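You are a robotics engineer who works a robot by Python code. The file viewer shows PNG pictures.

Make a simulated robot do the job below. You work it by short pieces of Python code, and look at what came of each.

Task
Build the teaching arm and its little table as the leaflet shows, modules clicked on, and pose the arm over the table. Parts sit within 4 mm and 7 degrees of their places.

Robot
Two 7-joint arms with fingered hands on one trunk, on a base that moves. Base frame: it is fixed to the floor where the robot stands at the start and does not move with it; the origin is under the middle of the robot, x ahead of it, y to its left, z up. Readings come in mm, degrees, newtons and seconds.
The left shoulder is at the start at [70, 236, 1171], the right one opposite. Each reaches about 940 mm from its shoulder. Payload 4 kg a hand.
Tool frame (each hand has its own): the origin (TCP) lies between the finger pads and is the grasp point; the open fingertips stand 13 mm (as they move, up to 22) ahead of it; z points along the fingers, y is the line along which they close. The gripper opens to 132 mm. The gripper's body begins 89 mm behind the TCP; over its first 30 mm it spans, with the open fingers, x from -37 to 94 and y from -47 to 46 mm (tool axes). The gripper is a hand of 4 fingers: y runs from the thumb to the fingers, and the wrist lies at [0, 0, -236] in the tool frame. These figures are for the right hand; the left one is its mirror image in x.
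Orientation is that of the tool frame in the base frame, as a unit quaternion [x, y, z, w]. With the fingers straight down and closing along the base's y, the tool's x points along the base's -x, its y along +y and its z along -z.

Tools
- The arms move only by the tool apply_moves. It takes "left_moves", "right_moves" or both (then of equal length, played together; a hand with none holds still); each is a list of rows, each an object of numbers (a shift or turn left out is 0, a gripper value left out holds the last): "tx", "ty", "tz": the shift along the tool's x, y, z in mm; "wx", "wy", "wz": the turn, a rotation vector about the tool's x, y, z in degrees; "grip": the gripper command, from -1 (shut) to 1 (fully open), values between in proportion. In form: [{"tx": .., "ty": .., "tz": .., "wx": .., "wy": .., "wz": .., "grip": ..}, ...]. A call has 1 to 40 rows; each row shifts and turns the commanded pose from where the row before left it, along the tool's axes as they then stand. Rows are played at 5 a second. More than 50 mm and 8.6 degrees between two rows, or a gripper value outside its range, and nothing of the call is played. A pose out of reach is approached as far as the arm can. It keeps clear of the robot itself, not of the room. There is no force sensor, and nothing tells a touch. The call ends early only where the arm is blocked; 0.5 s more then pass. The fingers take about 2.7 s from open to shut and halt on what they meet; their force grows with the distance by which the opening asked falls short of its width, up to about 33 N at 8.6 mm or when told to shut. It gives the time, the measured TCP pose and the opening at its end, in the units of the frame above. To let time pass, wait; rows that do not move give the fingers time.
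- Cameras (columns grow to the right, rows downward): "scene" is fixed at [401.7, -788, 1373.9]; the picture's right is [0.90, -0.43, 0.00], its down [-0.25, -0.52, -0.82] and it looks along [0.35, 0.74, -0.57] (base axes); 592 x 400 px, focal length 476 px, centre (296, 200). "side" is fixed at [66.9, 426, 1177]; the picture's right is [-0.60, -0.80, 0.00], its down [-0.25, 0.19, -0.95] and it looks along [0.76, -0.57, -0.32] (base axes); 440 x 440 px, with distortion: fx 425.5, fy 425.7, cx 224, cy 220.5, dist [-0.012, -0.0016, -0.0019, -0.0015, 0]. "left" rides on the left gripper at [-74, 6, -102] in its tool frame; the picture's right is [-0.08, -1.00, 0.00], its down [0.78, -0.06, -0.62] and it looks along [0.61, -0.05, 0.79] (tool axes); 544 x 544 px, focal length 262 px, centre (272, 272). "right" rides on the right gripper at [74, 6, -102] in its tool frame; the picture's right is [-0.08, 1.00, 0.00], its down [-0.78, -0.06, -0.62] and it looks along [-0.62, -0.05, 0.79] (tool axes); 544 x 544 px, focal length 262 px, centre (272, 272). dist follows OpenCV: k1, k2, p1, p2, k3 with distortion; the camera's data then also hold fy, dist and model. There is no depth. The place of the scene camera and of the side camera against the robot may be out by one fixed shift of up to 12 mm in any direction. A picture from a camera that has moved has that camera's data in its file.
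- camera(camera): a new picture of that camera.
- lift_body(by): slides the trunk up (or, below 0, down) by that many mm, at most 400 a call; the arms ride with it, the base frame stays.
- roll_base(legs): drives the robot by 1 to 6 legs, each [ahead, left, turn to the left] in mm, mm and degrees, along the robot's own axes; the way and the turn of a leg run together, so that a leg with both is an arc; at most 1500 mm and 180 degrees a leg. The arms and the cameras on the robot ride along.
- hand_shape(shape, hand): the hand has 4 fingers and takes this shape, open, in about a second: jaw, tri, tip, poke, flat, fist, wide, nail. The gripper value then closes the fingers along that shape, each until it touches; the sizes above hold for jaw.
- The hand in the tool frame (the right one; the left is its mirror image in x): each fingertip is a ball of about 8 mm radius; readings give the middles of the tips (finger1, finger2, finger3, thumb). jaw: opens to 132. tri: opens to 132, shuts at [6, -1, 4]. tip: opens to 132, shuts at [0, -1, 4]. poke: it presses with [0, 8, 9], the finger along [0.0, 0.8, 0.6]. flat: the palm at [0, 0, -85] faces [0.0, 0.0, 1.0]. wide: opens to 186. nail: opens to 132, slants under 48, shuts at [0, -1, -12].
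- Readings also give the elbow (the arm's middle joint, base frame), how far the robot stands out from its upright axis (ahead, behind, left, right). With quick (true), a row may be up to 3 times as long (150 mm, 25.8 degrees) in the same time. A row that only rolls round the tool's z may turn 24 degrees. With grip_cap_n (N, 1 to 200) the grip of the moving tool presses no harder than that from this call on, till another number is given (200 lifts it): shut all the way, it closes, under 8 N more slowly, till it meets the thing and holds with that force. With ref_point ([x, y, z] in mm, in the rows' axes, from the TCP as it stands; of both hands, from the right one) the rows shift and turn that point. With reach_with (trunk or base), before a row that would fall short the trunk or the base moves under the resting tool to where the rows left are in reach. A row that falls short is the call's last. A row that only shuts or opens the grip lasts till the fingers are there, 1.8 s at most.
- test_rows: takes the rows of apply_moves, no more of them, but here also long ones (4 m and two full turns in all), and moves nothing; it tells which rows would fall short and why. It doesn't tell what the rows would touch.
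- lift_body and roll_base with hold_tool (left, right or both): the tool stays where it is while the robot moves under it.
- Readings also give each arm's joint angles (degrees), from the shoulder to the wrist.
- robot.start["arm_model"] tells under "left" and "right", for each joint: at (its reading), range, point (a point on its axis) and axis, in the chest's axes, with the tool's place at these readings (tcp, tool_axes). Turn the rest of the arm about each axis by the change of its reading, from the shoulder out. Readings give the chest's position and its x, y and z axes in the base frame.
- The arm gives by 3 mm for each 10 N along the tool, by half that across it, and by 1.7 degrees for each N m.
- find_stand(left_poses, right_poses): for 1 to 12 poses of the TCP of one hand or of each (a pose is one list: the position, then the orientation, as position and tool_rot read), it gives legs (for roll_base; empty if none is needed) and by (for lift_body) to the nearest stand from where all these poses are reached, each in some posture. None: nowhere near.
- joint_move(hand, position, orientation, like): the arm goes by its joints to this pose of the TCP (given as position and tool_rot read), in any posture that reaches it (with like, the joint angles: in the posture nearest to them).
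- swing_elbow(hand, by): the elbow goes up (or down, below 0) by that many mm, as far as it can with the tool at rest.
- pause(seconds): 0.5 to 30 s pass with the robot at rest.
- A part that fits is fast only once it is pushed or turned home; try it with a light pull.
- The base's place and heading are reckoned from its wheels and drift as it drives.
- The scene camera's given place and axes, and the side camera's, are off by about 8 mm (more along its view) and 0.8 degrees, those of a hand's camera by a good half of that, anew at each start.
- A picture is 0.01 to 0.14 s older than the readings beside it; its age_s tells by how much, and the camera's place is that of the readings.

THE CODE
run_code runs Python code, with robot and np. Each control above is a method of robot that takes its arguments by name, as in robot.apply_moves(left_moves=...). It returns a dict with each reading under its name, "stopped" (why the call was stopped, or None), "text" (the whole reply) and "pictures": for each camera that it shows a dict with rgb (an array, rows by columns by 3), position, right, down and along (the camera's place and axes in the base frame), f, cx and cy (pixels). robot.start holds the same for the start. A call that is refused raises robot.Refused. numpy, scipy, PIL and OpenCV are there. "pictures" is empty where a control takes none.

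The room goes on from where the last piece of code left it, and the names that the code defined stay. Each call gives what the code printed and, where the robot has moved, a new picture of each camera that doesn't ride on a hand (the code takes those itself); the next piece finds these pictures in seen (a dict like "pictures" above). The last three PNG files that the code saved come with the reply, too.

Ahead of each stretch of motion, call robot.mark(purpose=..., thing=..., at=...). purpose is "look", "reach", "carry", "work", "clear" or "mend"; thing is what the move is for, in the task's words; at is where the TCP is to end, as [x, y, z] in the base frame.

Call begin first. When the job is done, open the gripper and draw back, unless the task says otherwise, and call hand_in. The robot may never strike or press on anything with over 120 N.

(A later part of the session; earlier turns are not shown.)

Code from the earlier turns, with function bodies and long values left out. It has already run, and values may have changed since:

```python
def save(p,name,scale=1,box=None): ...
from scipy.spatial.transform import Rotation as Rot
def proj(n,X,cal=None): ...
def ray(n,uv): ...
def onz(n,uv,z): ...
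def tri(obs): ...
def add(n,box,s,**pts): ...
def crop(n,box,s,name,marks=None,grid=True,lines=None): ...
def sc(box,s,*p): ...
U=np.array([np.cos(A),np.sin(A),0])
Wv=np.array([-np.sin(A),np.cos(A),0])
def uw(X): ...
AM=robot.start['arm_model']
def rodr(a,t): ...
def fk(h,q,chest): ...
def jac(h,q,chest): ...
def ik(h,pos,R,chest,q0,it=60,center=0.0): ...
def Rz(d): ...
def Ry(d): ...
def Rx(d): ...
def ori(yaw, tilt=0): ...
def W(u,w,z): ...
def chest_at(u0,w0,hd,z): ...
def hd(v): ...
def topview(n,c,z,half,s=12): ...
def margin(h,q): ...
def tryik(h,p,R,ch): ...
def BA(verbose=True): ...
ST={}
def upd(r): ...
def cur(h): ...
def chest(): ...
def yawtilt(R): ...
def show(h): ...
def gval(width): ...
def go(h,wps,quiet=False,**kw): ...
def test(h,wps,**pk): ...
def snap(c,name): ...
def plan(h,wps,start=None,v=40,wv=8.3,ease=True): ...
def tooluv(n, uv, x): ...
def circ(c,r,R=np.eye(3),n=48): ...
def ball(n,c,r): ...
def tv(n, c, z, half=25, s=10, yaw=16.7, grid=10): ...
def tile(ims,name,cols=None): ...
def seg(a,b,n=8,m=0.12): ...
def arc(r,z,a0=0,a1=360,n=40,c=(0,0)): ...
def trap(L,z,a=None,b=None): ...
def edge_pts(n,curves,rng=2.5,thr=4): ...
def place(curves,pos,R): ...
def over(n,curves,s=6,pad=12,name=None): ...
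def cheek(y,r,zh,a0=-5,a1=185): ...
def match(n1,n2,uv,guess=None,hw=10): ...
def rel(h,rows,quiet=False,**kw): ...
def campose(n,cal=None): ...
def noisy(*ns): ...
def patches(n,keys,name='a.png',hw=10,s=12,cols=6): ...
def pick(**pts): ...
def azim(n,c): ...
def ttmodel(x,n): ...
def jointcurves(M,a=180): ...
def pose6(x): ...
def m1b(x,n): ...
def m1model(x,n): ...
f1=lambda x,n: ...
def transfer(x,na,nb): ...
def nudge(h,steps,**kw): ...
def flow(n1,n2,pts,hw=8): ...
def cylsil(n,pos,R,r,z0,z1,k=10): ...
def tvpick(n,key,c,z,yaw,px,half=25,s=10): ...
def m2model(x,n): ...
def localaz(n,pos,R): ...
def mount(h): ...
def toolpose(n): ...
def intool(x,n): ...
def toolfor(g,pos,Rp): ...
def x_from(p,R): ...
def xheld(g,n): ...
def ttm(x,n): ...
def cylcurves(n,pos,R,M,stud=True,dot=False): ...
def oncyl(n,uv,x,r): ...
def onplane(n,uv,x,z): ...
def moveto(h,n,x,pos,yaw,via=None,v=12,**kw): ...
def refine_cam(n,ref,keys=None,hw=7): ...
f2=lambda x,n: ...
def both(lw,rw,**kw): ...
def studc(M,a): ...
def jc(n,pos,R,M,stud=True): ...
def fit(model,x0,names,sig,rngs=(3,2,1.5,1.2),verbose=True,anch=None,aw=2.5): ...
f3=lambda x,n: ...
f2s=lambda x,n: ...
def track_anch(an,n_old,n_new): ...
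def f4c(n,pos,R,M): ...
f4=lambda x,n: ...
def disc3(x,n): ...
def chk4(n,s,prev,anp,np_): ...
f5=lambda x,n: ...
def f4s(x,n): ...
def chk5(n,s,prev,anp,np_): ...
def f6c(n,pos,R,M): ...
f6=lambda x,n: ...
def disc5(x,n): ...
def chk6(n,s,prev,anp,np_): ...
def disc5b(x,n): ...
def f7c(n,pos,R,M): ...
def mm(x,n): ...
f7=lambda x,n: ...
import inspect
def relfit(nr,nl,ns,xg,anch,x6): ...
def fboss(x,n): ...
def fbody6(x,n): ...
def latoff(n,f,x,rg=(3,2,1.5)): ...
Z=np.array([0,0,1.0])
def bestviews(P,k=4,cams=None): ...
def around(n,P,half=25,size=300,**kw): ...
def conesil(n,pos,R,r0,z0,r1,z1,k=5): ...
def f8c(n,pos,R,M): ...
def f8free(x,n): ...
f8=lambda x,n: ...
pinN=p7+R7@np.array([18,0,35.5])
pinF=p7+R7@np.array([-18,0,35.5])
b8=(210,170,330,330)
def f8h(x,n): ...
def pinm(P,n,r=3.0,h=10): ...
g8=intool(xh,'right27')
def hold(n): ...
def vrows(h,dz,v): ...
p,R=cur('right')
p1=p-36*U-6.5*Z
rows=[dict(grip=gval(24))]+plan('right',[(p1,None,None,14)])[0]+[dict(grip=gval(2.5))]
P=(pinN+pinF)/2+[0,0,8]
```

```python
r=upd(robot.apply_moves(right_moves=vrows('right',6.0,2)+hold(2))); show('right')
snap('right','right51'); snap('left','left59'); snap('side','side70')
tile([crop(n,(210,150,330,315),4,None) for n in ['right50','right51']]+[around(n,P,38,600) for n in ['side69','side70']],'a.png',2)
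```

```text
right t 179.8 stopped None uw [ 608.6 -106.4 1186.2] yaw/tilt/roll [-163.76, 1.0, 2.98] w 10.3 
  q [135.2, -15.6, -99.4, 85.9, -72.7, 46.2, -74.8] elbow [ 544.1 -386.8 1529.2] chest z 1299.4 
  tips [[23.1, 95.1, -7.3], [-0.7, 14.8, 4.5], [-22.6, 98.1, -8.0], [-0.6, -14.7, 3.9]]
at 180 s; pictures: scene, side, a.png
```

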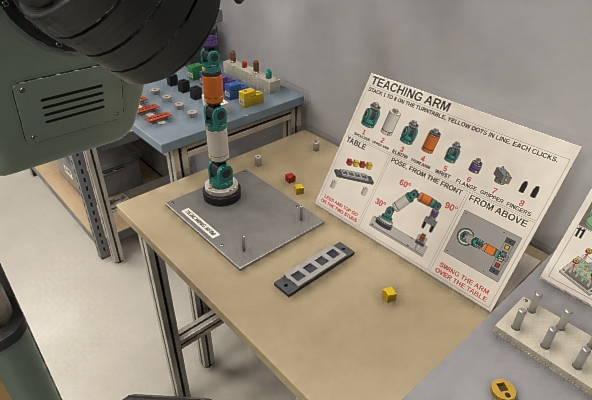

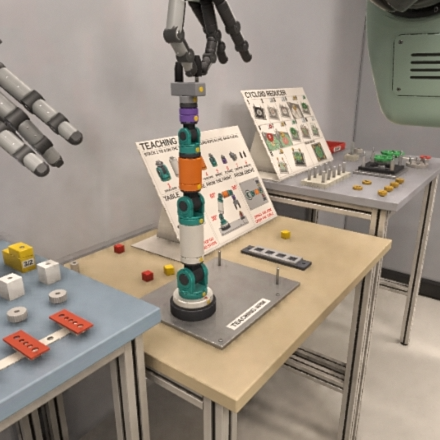

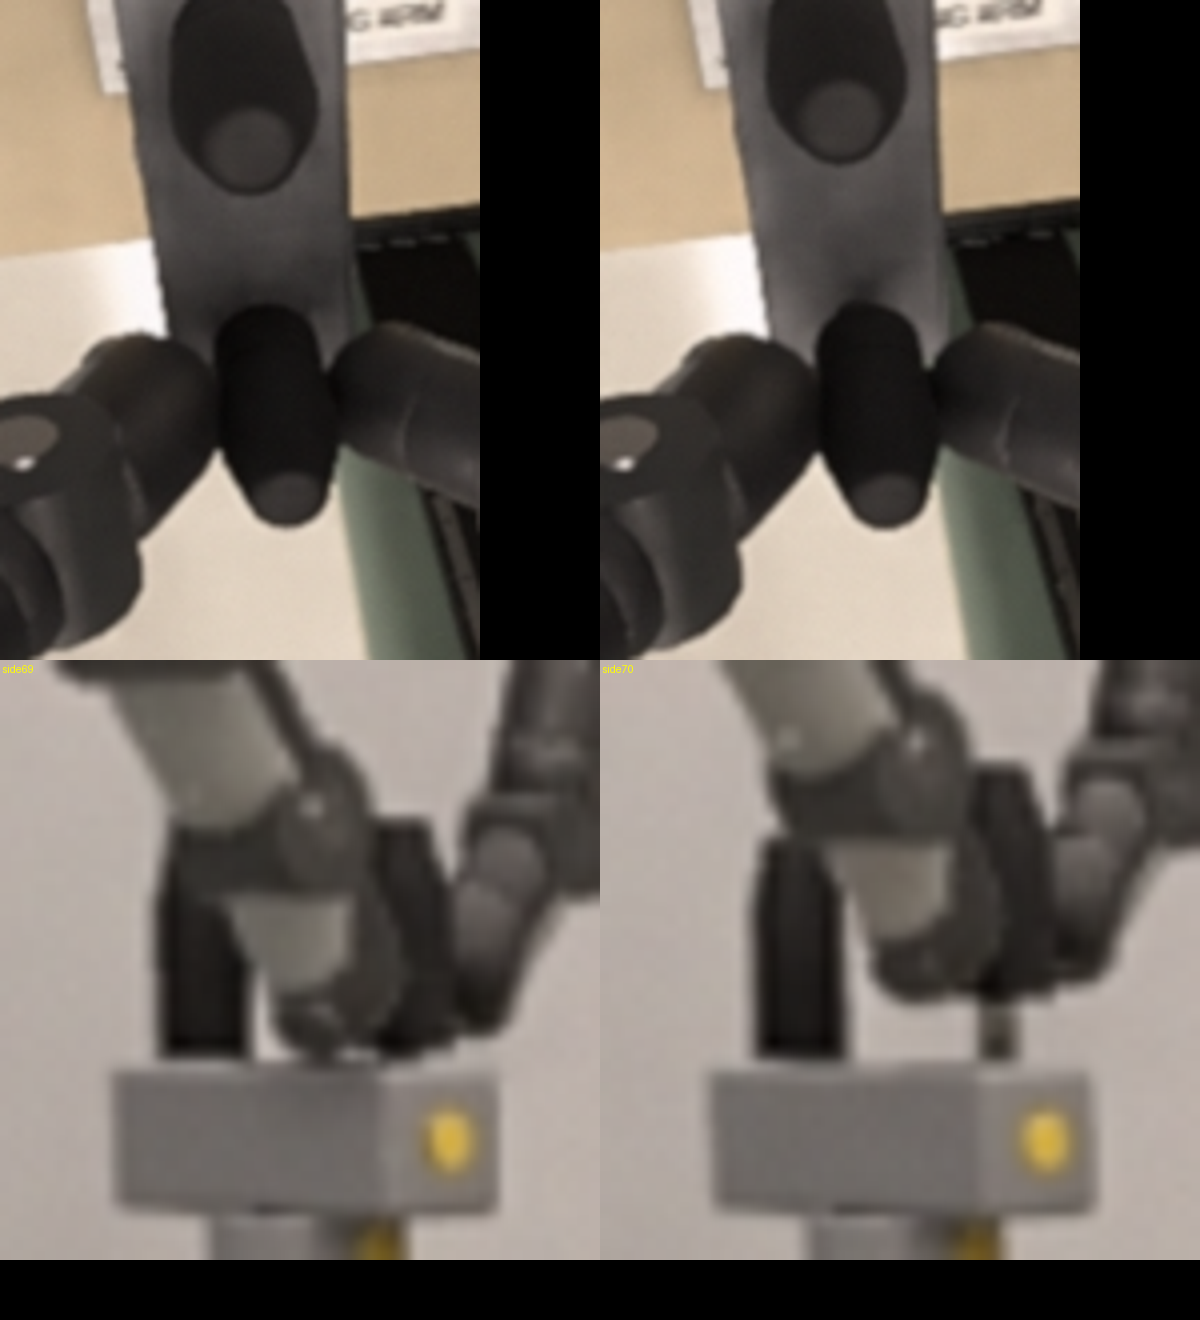

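```python
robot.mark(purpose='mend',thing='first finger (press home again)',at=list(W(607,-107.5,1180)))
r=upd(robot.apply_moves(right_moves=vrows('right',-6.5,3.3)+hold(1)+[dict(grip=gval(19))]))
p,R=cur('right')
rows=plan('right',[(p-1.6*U-1.1*Wv+3.2*Z,None,None,4)])[0]+hold(1)+[dict(grip=gval(2.5))]
r=upd(robot.apply_moves(right_moves=rows,grip_cap_n=200)); show('right')
snap('right','right52')
r=upd(robot.apply_moves(right_moves=vrows('right',11.0,4)+hold(1))); show('right')
snap('right','right53'); snap('left','left60'); snap('side','side71')
tile([crop('right53',b8,5,None),around('left60',pinN+[0,0,5],25,600),around('side71',pinN+[0,0,5],25,600)],'b.png')
```

```text
right t 183.7 stopped None uw [ 608.4 -105.5 1183.1] yaw/tilt/roll [-163.77, 0.89, 3.0] w 9.9 
  q [135.9, -15.6, -100.3, 86.8, -70.6, 46.6, -73.4] elbow [ 541.7 -388.  1529.4] chest z 1300.9 
  tips [[22.4, 93.2, -4.1], [-0.1, 12.2, 4.4], [-23.5, 93.0, -3.8], [-0.6, -10.5, 2.2]]
right t 184.9 stopped None uw [ 606.4 -107.2 1194.9] yaw/tilt/roll [-163.76, 1.0, 2.98] w 9.9 
  q [136.1, -15.4, -99.0, 85.9, -73.0, 47.0, -75.0] elbow [ 540.8 -388.9 1534.2] chest z 1300.8 
  tips [[22.7, 79.9, 3.0], [-0.1, 12.2, 4.4], [-22.7, 78.4, 5.0], [-0.6, -10.5, 2.2]]
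at 185 s; pictures: scene, side, b.png
```

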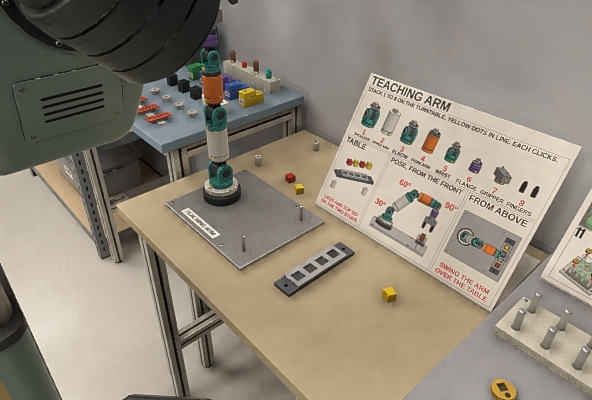

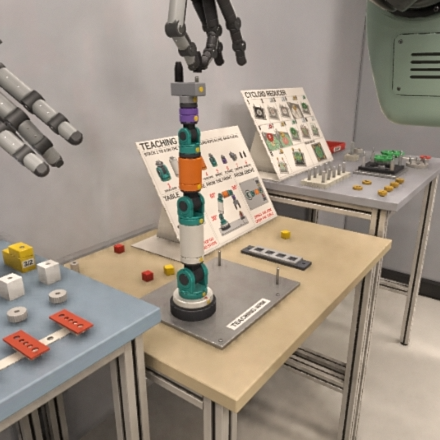

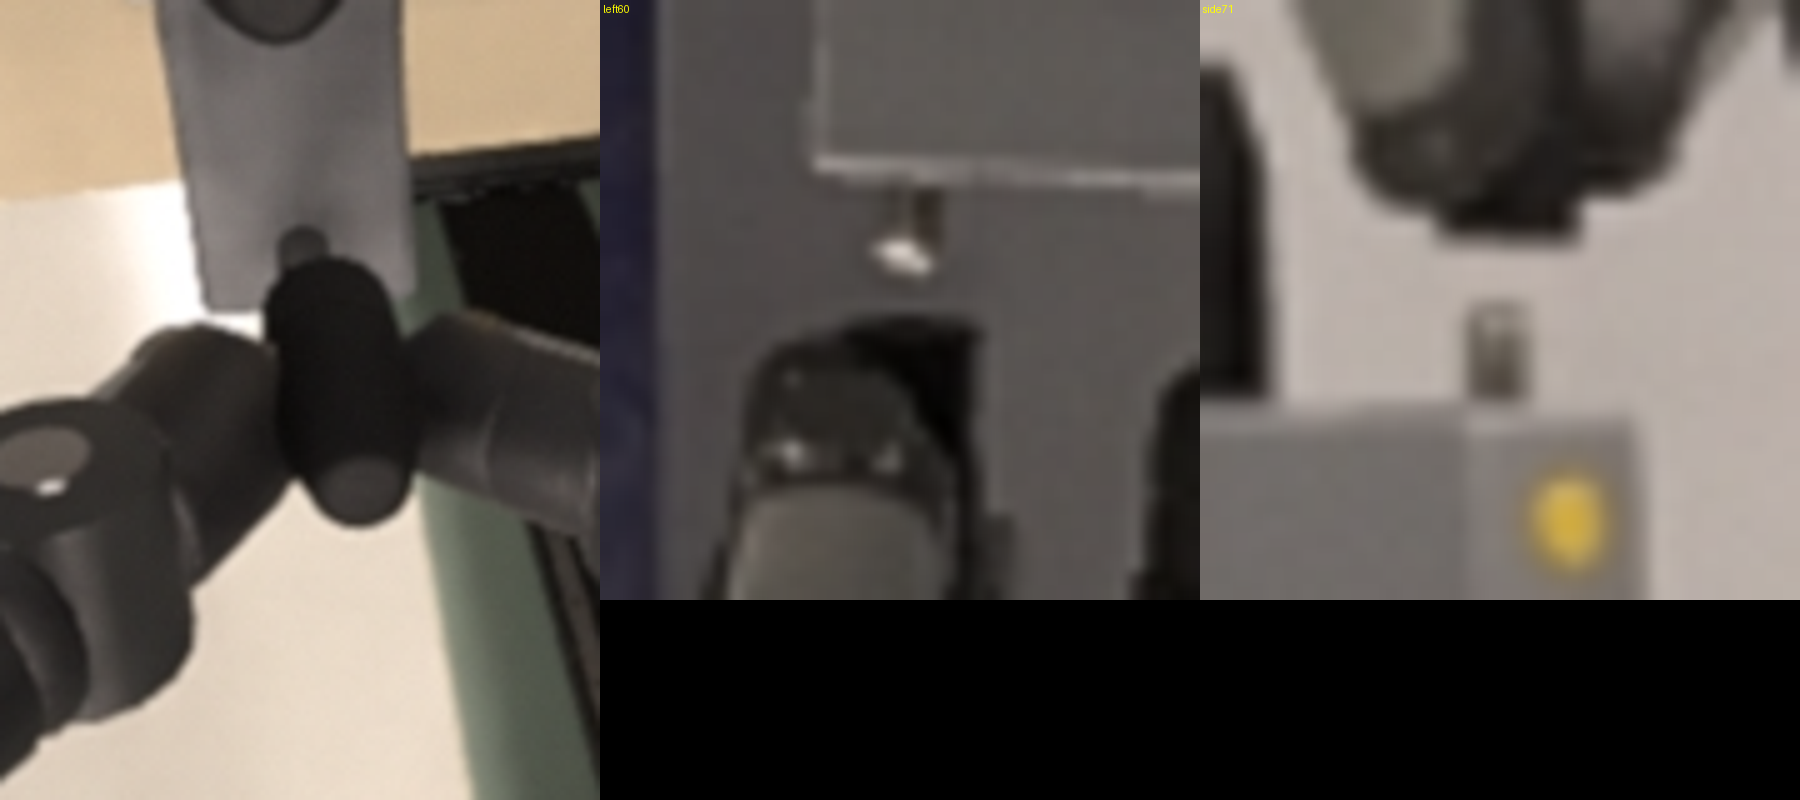

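```python
xg=xheld(g8,'right53'); print(uw(xg[:3]),xg[3:])
xa=fit(f8h,np.r_[W(608.3,-108.5,1176.4),0,3,0],['right53'],[1.5,1.5,.3,.01,5,3],rngs=(4,3,2,1.5,1.2)); print(uw(xa[:3]), intool(xa,'right53')[0])
pn=W(608.8,-106.3,1171.2)
tile([over(n,f8h(xa,n)+pinm(pn,n,2.8,8.8),10,pad=14) for n in ['right53','left60','side71']],'a.png')
```

```text
[ 608.5 -107.  1178.4] [359.4  -0.4   1.2]
fit [613.42, 70.71, 1176.66, -0.0, 2.82, -0.63] sd [0.23, 0.1, 0.44, 0.01, 0.34, 0.51] rms 0.38 anch []
[ 607.9 -108.6 1176.7] [ 1.6  0.6 18.1]
at 185 s; pictures: a.png
```

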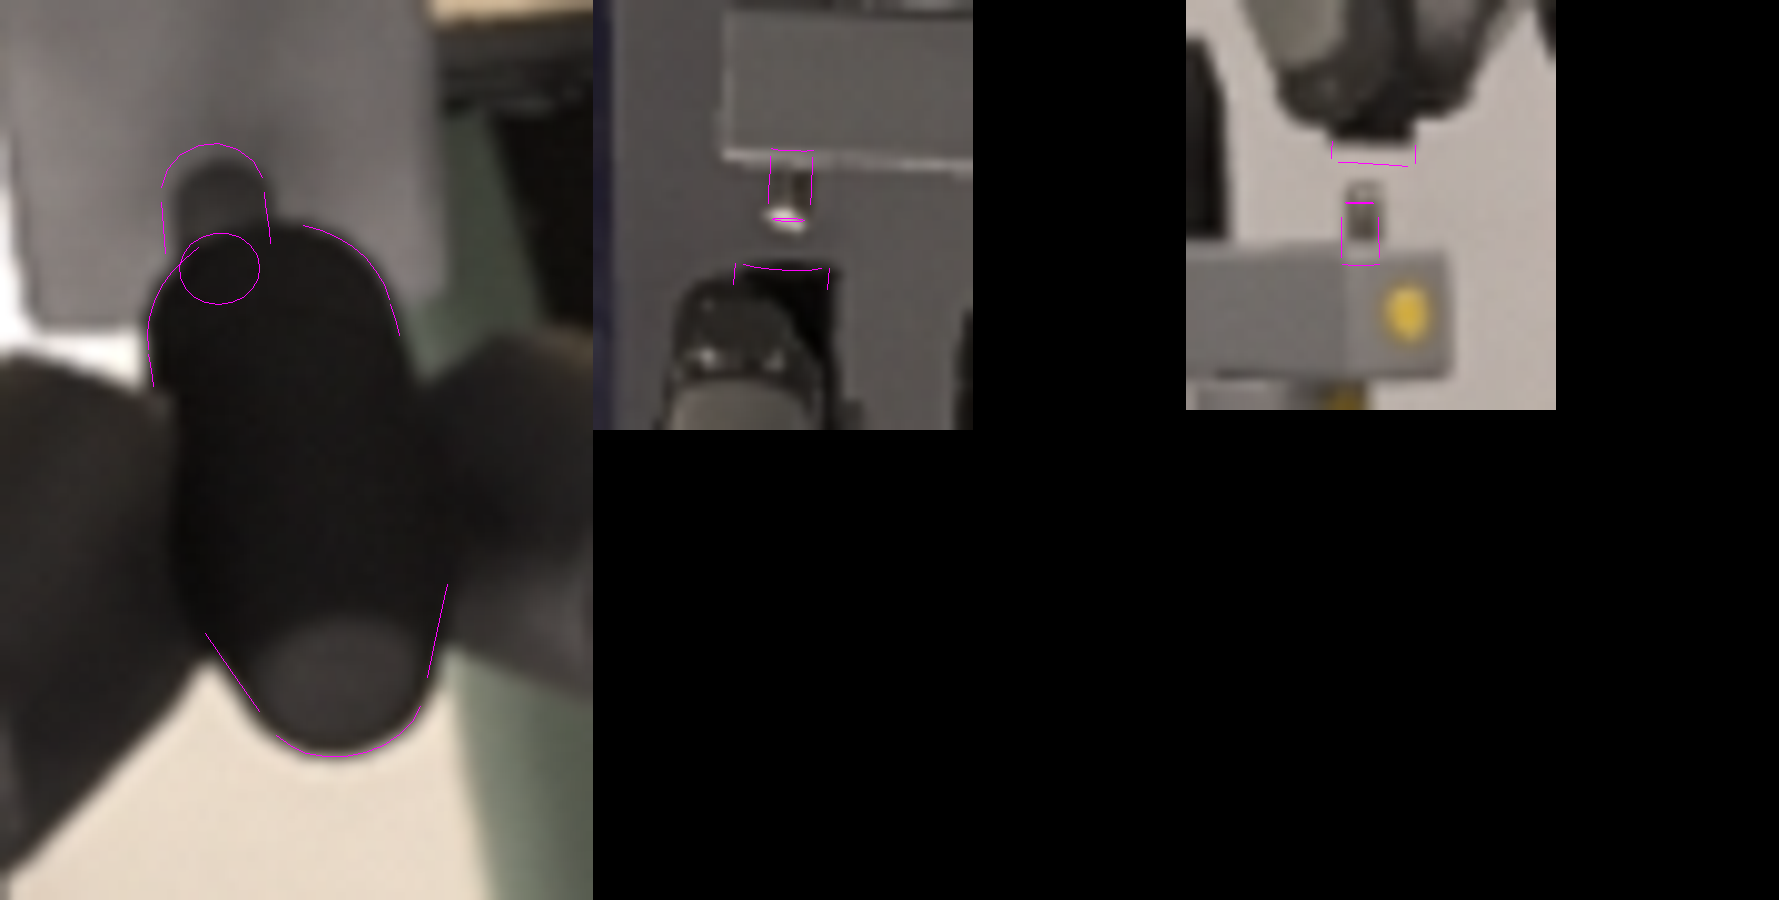

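```python
robot.mark(purpose='work',thing='first finger (press home)',at=list(W(606.5,-105.5,1180)))
p,R=cur('right'); p0=p.copy()
Q=Rot.from_rotvec(np.radians(-1.5)*U+np.radians(0.8)*Wv).as_matrix(); bot=p+R@np.array([1.6,0.6,18.1])
p1=bot+(1.8*Wv-2.0*Z)+Q@(p-bot); R1=Q@R
rows=plan('right',[(p1,R1,None,1.6),(p1-13.5*Z,R1,None,2.8)],ease=False)[0]+hold(1)
r=upd(robot.apply_moves(right_moves=rows)); show('right'); print('moved',cur('right')[0]-p0)
snap('right','right54'); snap('left','left61'); snap('side','side72')
tile([crop('right54',b8,5,None),around('left61',pinN+[0,0,5],25,600),around('side72',pinN+[0,0,5],25,600)],'b.png')
```

```text
right t 186.7 stopped None uw [ 605.9 -106.9 1185.5] yaw/tilt/roll [-163.89, 0.64, 2.92] w 10.9 
  q [136.1, -15.4, -100.3, 86.7, -70.7, 46.8, -73.5] elbow [ 541.  -386.7 1531.4] chest z 1298.8 
  tips [[23.6, 77.3, 3.7], [-0.3, 13.4, 3.9], [-22.7, 78.4, 5.0], [-0.2, -10.3, 0.6]]
moved [-0.5  0.1 -9.4]
at 187 s; pictures: scene, side, b.png
```

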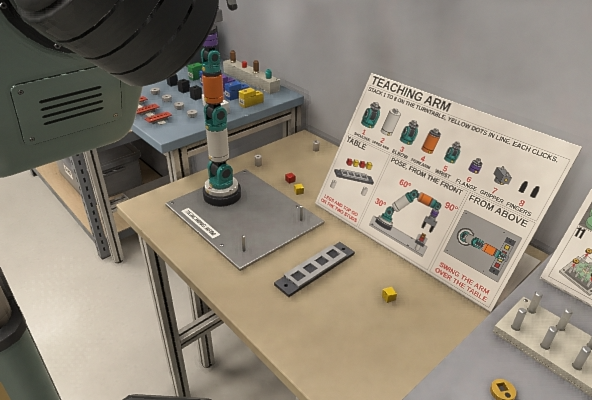

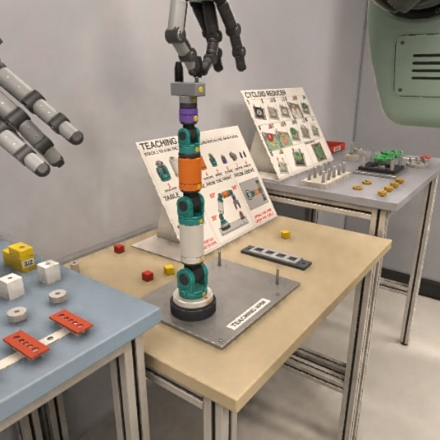

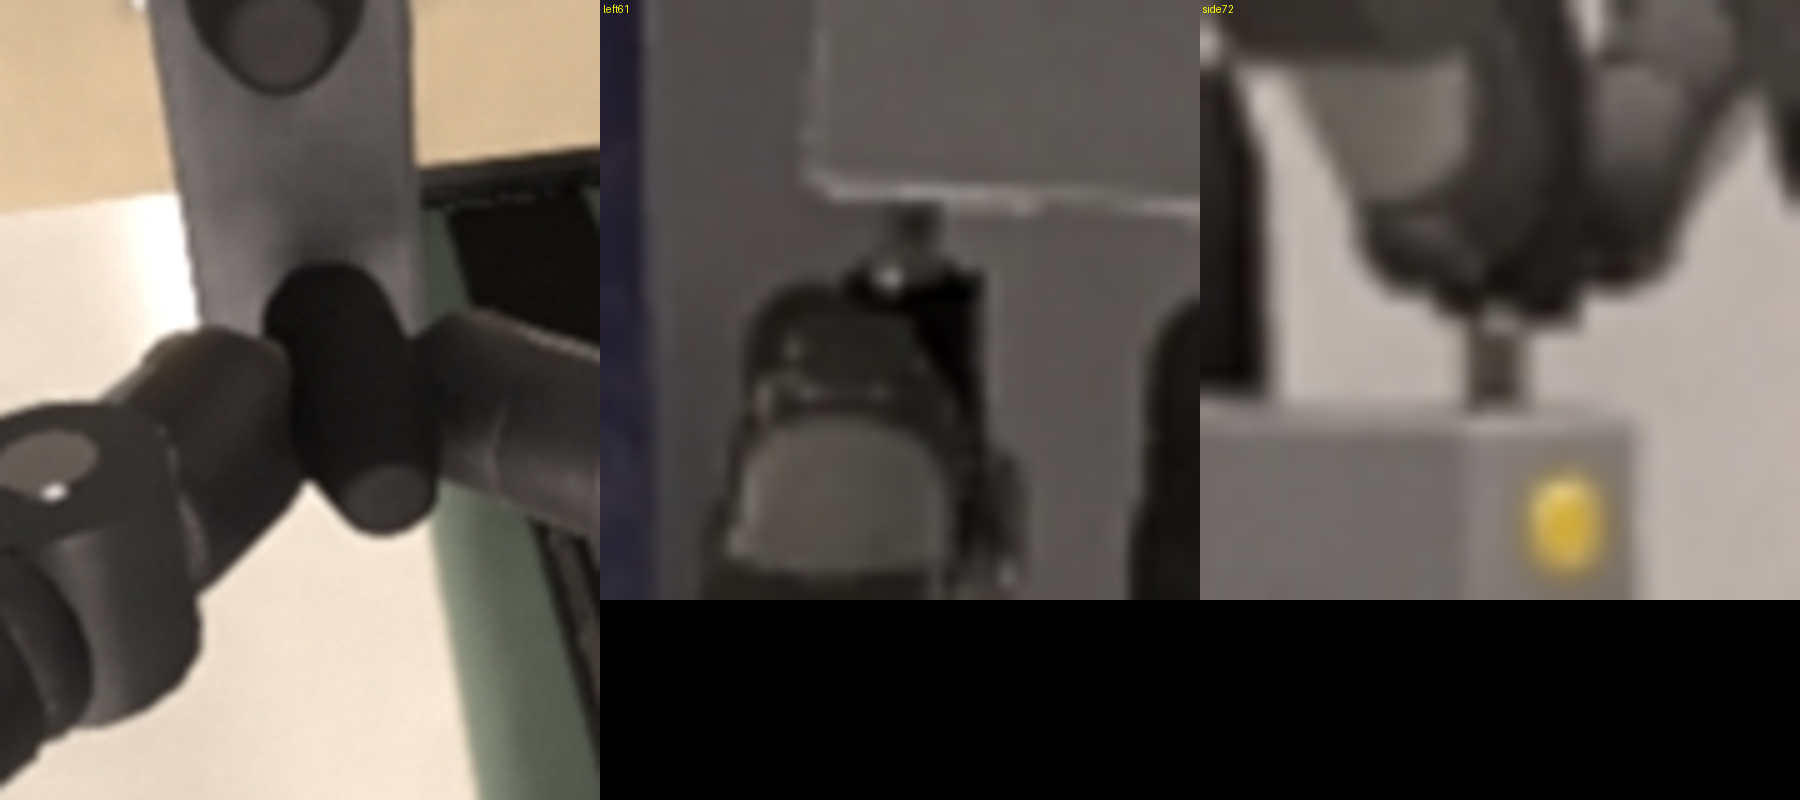

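```python
robot.mark(purpose='mend',thing='first finger (line up with its pin)',at=list(W(606.5,-105.5,1195)))
r=upd(robot.apply_moves(right_moves=vrows('right',13.0,4.4)+hold(2))); show('right')
snap('right','right55'); snap('left','left62'); snap('side','side73')
xa=fit(f8h,np.r_[W(608.3,-107.5,1175.5),0,6,0],['right55'],[1.5,1.5,1,.01,6,3],rngs=(5,4,3,2,1.5,1.2)); print(uw(xa[:3]), intool(xa,'right55')[0])
tile([over(n,f8h(xa,n)+pinm(pn,n,2.8,8.8),10,pad=14) for n in ['right55','left62','side73']],'a.png')
tile([crop('right55',b8,5,None),around('left62',pinN+[0,0,5],25,600),around('side73',pinN+[0,0,5],25,600)],'b.png')
```

```text
right t 187.8 stopped None uw [ 607.2 -109.1 1192.8] yaw/tilt/roll [-163.77, 0.78, 3.01] w 10.8 
  q [135.9, -15.2, -99.0, 86.0, -73.2, 46.8, -75.1] elbow [ 542.9 -386.1 1533.6] chest z 1301.5 
  tips [[23.6, 77.3, 3.7], [-0.1, 12.2, 4.1], [-22.7, 78.4, 5.0], [0.1, -10.9, 2.2]]
fit [614.85, 69.56, 1177.3, 0.0, 5.2, 1.39] sd [0.64, 0.2, 1.4, 0.01, 0.61, 1.13] rms 0.41 anch []
[ 608.9 -110.1 1177.3] [ 2.2  0.5 16.3]
at 188 s; pictures: scene, side, a.png, b.png
```

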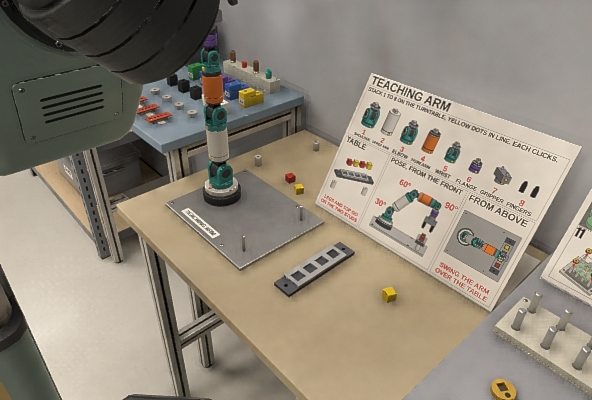

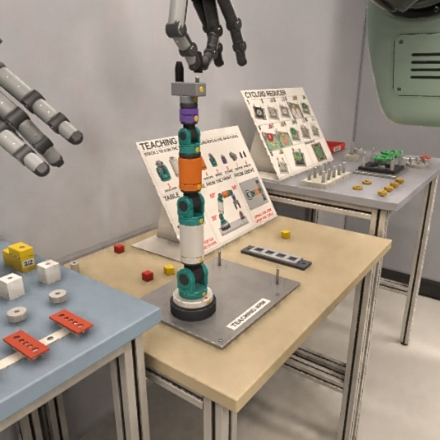

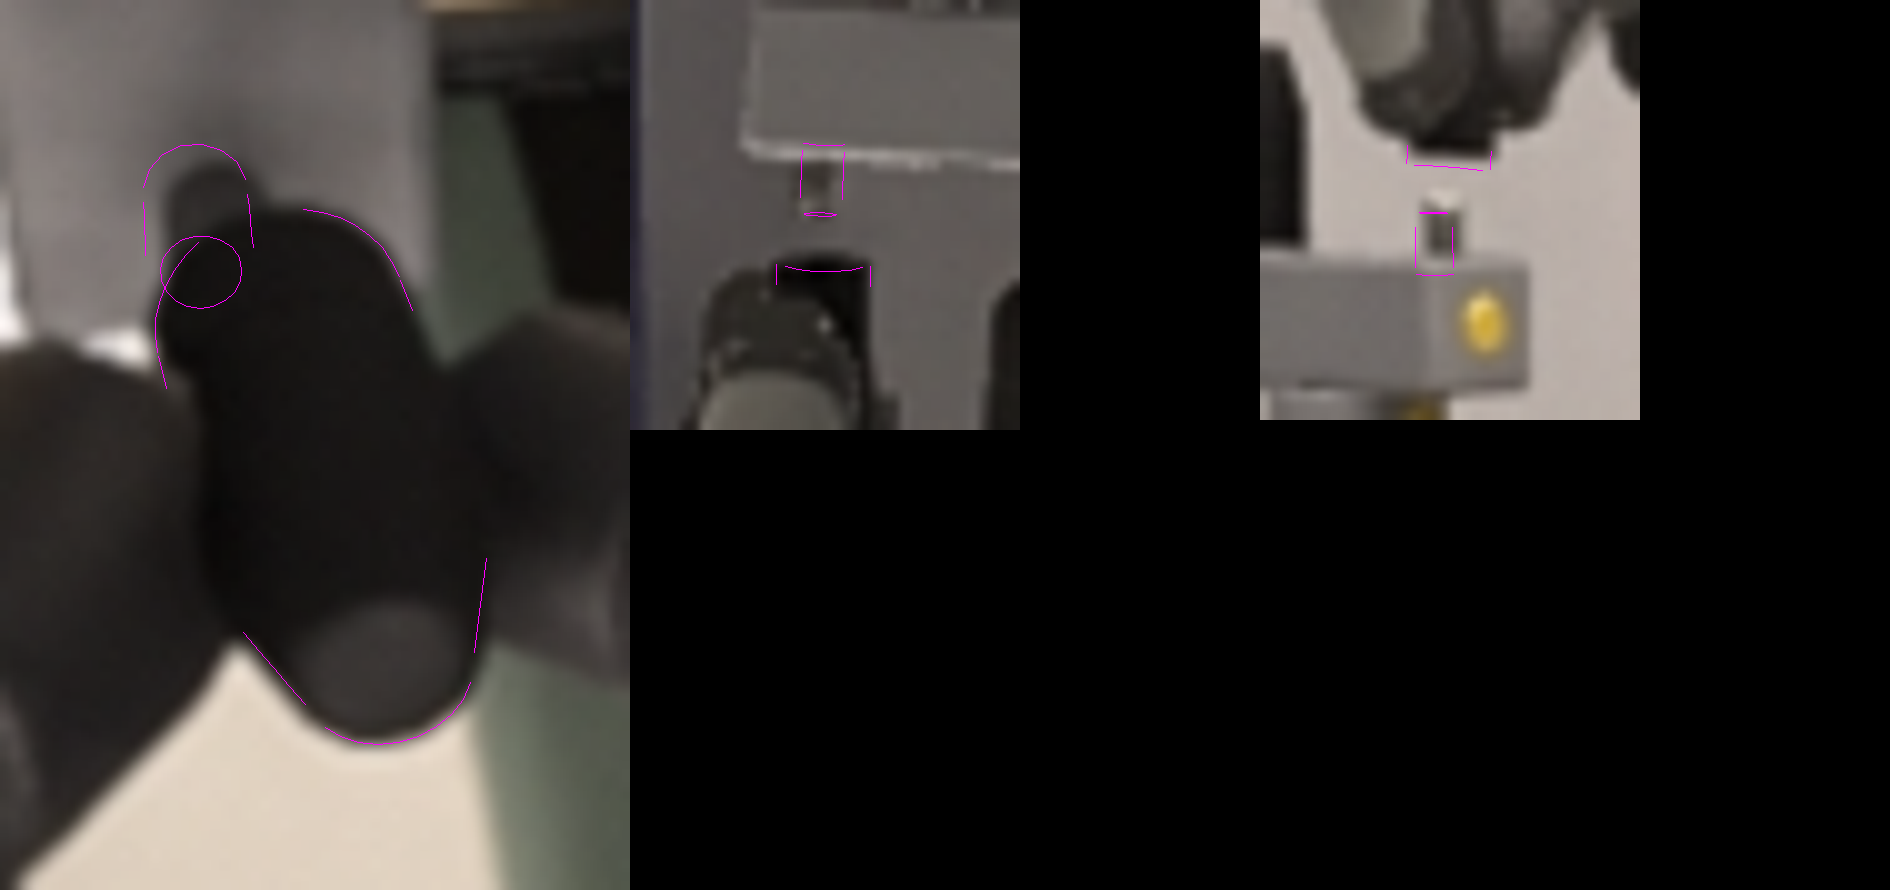

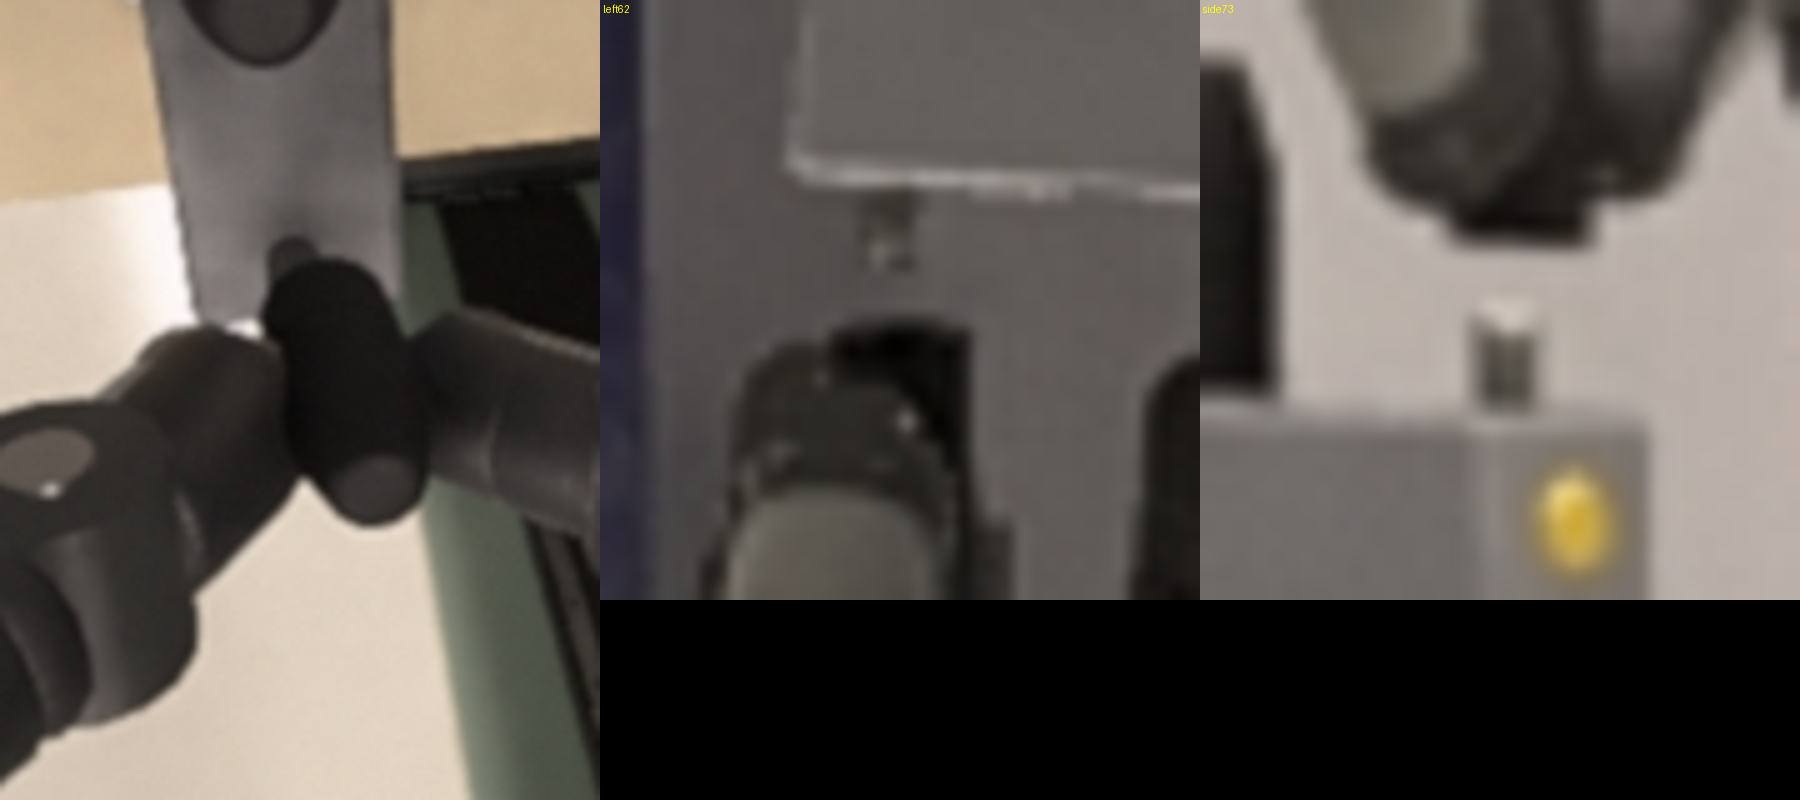

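```python
print(AM['right']['_lo'],AM['right']['_hi']); print(r['text'])
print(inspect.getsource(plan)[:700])
print(Rot.from_matrix(R.T@R1).as_rotvec(degrees=True), R.T@(p1-p)); print(rows[:3]); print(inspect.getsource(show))
```

```text
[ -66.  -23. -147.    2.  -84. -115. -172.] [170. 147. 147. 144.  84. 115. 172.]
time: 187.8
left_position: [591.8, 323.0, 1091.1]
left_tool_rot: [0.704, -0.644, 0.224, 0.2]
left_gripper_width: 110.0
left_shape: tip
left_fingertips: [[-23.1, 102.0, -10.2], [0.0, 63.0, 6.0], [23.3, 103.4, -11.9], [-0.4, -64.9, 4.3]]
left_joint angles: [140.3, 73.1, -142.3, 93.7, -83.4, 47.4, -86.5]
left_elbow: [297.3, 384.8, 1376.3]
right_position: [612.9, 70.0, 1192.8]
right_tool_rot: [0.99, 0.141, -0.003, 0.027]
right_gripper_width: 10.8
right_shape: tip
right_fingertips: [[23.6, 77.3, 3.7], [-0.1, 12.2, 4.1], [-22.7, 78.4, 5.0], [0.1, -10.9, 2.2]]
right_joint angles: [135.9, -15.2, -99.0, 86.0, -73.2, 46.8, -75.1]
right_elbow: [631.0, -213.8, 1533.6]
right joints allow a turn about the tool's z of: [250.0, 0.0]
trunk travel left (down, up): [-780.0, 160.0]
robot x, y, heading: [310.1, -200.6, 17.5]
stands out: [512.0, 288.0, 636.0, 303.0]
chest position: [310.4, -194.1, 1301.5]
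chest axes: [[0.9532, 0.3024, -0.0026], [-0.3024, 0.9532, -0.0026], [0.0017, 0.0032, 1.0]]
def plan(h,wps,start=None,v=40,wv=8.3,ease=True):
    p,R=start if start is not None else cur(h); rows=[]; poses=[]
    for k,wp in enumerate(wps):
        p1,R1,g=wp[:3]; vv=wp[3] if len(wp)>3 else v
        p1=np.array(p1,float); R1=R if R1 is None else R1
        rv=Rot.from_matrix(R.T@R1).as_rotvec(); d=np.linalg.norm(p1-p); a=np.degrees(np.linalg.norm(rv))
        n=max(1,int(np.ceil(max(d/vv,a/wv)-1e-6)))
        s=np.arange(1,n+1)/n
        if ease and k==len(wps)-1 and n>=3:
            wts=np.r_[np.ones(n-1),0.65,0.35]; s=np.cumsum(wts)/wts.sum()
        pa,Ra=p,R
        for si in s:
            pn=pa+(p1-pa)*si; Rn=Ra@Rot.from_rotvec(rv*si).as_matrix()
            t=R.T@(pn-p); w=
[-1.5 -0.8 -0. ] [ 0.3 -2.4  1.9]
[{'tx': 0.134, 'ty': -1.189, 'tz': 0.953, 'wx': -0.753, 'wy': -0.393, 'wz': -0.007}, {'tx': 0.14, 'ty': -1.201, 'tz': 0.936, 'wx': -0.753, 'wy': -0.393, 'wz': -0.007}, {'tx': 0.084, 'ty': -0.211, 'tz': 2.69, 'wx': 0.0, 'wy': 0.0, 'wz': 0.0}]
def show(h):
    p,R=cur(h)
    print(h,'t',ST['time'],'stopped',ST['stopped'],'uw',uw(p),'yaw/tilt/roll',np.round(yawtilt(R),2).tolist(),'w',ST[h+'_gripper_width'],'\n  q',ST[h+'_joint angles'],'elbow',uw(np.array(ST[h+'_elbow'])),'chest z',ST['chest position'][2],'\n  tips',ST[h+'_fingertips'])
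at 188 s; pictures: none, as the robot has not moved
```

```python
for rows in ([dict(ty=-3)],[dict(wx=-2)],[dict(wx=-5,ty=-4)],[dict(wx=2)],[dict(wz=5)],[dict(wz=-5)],[dict(wx=-5,ty=-4),dict(tz=22)]):
    print(rows, robot.test_rows(right_moves=rows)['text'].split('\n')[0:3])
print([ (k,v) for k,v in robot.start.items() if 'allow' in k])
```

```text
[{'ty': -3}] ['every row is in reach', 'right fingertips at the last pose, as now bent (base frame): [[656.0, 7.0, 1193.0], [615.0, 63.0, 1190.0], [612.0, -7.0, 1194.0], [609.0, 85.0, 1191.0]]']
[{'wx': -2}] ['every row is in reach', 'right fingertips at the last pose, as now bent (base frame): [[656.0, 4.0, 1196.0], [616.0, 60.0, 1191.0], [613.0, -9.0, 1197.0], [609.0, 82.0, 1191.0]]']
[{'wx': -5, 'ty': -4}] ["right hand would fall short: row 1 (row 1: the arm would meet the robot's body; short by 4.0 mm and 5.0 degrees; no clear posture reaches the last pose from here; it does with the base 71.0 mm ahead and 71.0 to the left; it does with the tool turned by [14.0, 4.0, 0.0] degrees about the base axes; with reach_with the robot looks for a place from which the rows are in reach)", 'right fingertips at the last pose, as now bent (base frame): [[655.0, 9.0, 1199.0], [615.0, 64.0, 1191.0], [611.0, -5.0, 1200.0], [608.0, 86.0, 1190.0]]']
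[{'wx': 2}] ['every row is in reach', 'right fingertips at the last pose, as now bent (base frame): [[656.0, 4.0, 1190.0], [616.0, 60.0, 1190.0], [613.0, -10.0, 1191.0], [609.0, 82.0, 1191.0]]']
[{'wz': 5}] ['every row is in reach', 'right fingertips at the last pose, as now bent (base frame): [[650.0, 1.0, 1193.0], [615.0, 60.0, 1190.0], [605.0, -9.0, 1194.0], [610.0, 83.0, 1191.0]]']
[{'wz': -5}] ['every row is in reach', 'right fingertips at the last pose, as now bent (base frame): [[662.0, 9.0, 1193.0], [617.0, 61.0, 1190.0], [620.0, -9.0, 1194.0], [609.0, 82.0, 1191.0]]']
[{'wx': -5, 'ty': -4}, {'tz': 22}] ["right hand would fall short: row 1 (row 1: the arm would meet the robot's body; short by 4.0 mm and 5.0 degrees; the last pose is in reach with the trunk moved by 150.0 mm; with reach_with the robot looks for a place from which the rows are in reach)", 'right fingertips at the last pose, as now bent (base frame): [[656.0, 6.0, 1178.0], [615.0, 61.0, 1169.0], [612.0, -8.0, 1179.0], [609.0, 83.0, 1168.0]]']
[]
at 188 s; pictures: scene, side
```

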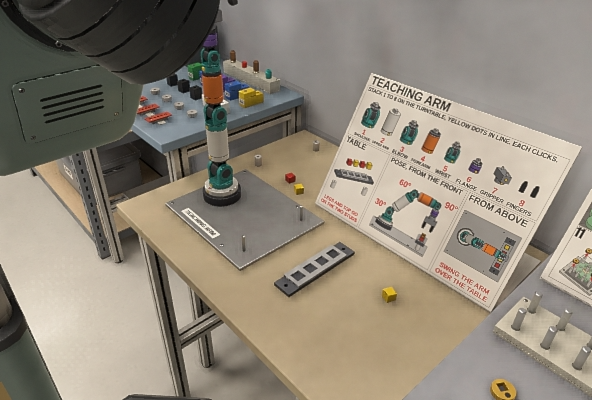

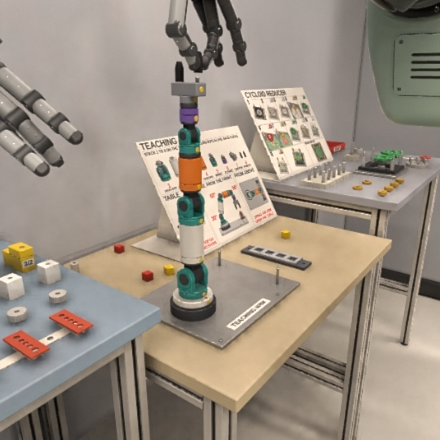

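```python
r=upd(robot.lift_body(by=140,hold_tool='both')); show('right'); show('left'); print(r['text'][-420:])
snap('right','right56'); snap('left','left63'); snap('side','side74')
for rows in ([dict(wx=-5,ty=-4),dict(tz=22)],[dict(wx=-8,ty=-10),dict(tx=20),dict(tz=45)]):
    print(rows, robot.test_rows(right_moves=rows)['text'].split('\n')[0])
tile([crop('right56',b8,5,None),around('left63',pinN+[0,0,5],25,600),around('side74',pinN+[0,0,5],25,600)],'b.png')
```

```text
right t 190.5 stopped None uw [ 607.4 -107.9 1193.5] yaw/tilt/roll [-163.77, 0.78, 3.01] w 10.8 
  q [121.1, -17.8, -105.9, 92.3, -65.2, 30.2, -67.0] elbow [ 589.7 -372.7 1599.8] chest z 1439.5 
  tips [[23.6, 77.3, 3.7], [-0.1, 12.2, 4.1], [-22.7, 78.4, 5.0], [0.1, -10.9, 2.2]]
left t 190.5 stopped None uw [ 658.7  139.1 1090.5] yaw/tilt/roll [95.33, -34.93, -0.19] w 110.0 
  q [120.1, 72.7, -143.8, 92.2, -60.9, 42.2, -83.7] elbow [ 418.   285.9 1479.3] chest z 1439.5 
  tips [[-23.1, 102.0, -10.2], [0.0, 63.0, 6.0], [23.3, 103.4, -11.9], [-0.4, -64.9, 4.3]]
0.1, 12.2, 4.1], [-22.7, 78.4, 5.0], [0.1, -10.9, 2.2]]
right_joint angles: [121.1, -17.8, -105.9, 92.3, -65.2, 30.2, -67.0]
right_elbow: [671.9, -187.5, 1599.8]
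trunk travel left (down, up): [-920.0, 20.0]
robot x, y, heading: [310.1, -200.6, 17.5]
stands out: [512.0, 288.0, 635.0, 304.0]
chest position: [312.0, -193.8, 1439.5]
chest axes: [[0.9532, 0.3024, -0.003], [-0.3024, 0.9532, -0.0027], [0.0021, 0.0035, 1.0]]
[{'wx': -5, 'ty': -4}, {'tz': 22}] every row is in reach
[{'wx': -8, 'ty': -10}, {'tx': 20}, {'tz': 45}] right hand would fall short: row 1 (row 1: the arm would meet the robot's body; short by 8.0 mm and 7.0 degrees; no clear posture reaches the last pose from here; it does with the base 71.0 mm ahead and 71.0 to the left; it does with the tool turned by [14.0, 4.0, 0.0] degrees about the base axes; with reach_with the robot looks for a place from which the rows are in reach)
at 190 s; pictures: scene, side, b.png
```

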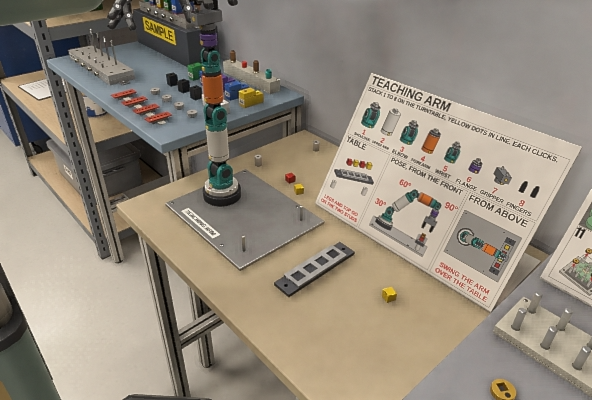

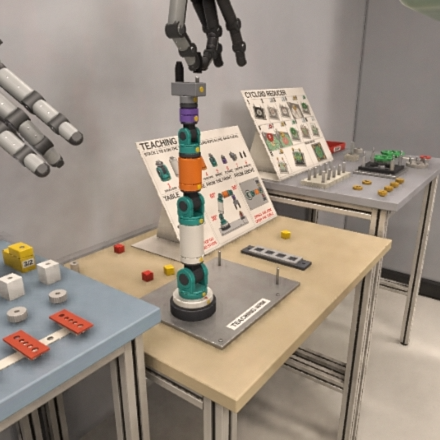

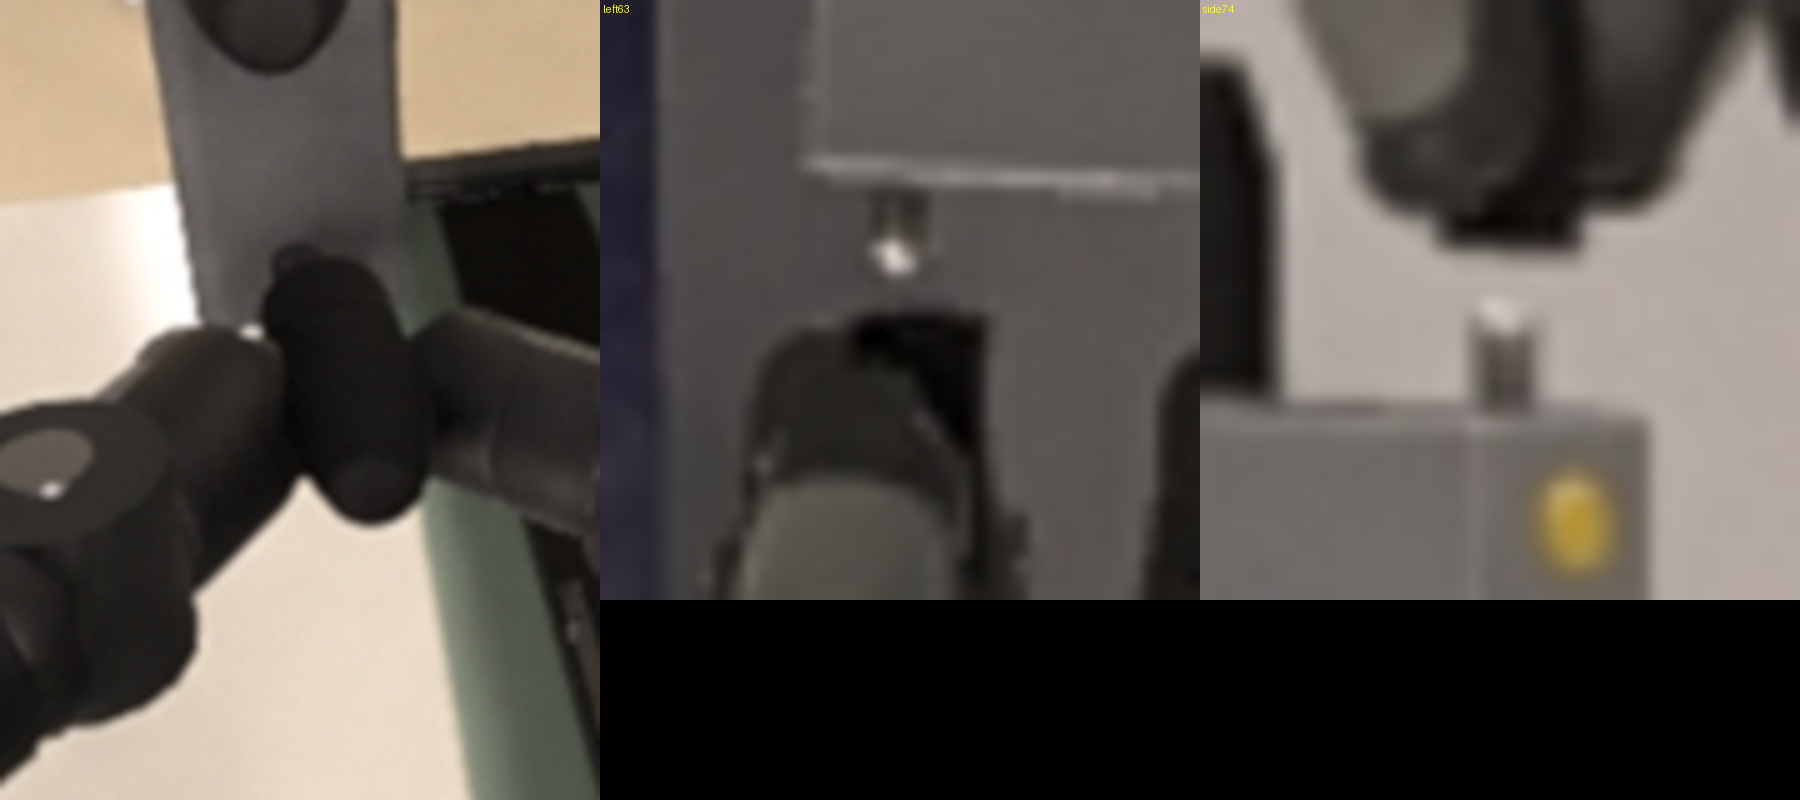

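```python
p,R=cur('right'); q=np.array(ST['right_joint angles'],float); ch=chest()
q,e,P_=ik('right',p,R,ch,q)
for sgn in (1,-1):
    qq=q.copy(); prev=None
    for k in range(13):
        pp,Rc,P_,J=jac('right',qq,ch); nul=np.linalg.svd(J)[2][-1]
        if prev is None: nul*=sgn*np.sign(nul[1] if abs(nul[1])>1e-3 else 1)
        else: nul*=np.sign(nul@prev)
        prev=nul
        if k%2==0: print(sgn,np.round(qq,1),np.round(uw(P_[3])))
        qq,e,_=ik('right',p,R,ch,qq+5*nul)
        if e>1: break
for a in (1,2,3,4,5,6,7): print(a, robot.test_rows(right_moves=[dict(wx=-a/3,ty=-1)]*3+[dict(tz=3)]*7)['text'].split('\n')[0][:150])
```

```text
1 [ 121.   -17.7 -106.3   91.9  -65.1   30.3  -67.5] [ 591. -370. 1598.]
1 [ 116.6  -17.  -102.4   90.5  -71.7   26.9  -70.3] [ 603. -373. 1579.]
1 [112.1 -16.6 -98.4  89.1 -78.   23.  -72.7] [ 613. -375. 1558.]
1 [108.4 -16.4 -95.   87.9 -83.   19.5 -74.4] [ 620. -376. 1540.]
1 [108.4 -16.4 -95.   87.9 -83.   19.5 -74.4] [ 620. -376. 1540.]
1 [108.4 -16.4 -95.   87.9 -83.   19.5 -74.4] [ 620. -376. 1540.]
1 [108.4 -16.4 -95.   87.9 -83.   19.5 -74.4] [ 620. -376. 1540.]
-1 [ 121.   -17.7 -106.3   91.9  -65.1   30.3  -67.5] [ 591. -370. 1598.]
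-1 [ 125.2  -18.6 -110.    93.2  -58.2   33.4  -64.4] [ 578. -366. 1616.]
-1 [ 129.4  -19.7 -113.5   94.3  -51.2   35.9  -61.1] [ 564. -360. 1632.]
-1 [ 133.3  -21.1 -116.9   95.4  -43.9   38.1  -57.6] [ 549. -354. 1645.]
-1 [ 135.9  -22.  -119.1   96.   -39.    39.4  -55.1] [ 538. -349. 1653.]
-1 [ 135.8  -22.  -119.1   95.9  -39.1   39.3  -55.2] [ 539. -349. 1653.]
-1 [ 135.8  -22.  -119.1   95.9  -39.1   39.3  -55.2] [ 539. -349. 1653.]
1 every row is in reach
2 every row is in reach
3 every row is in reach
4 every row is in reach
5 every row is in reach
6 every row is in reach
7 every row is in reach
at 190 s; pictures: scene, side
```

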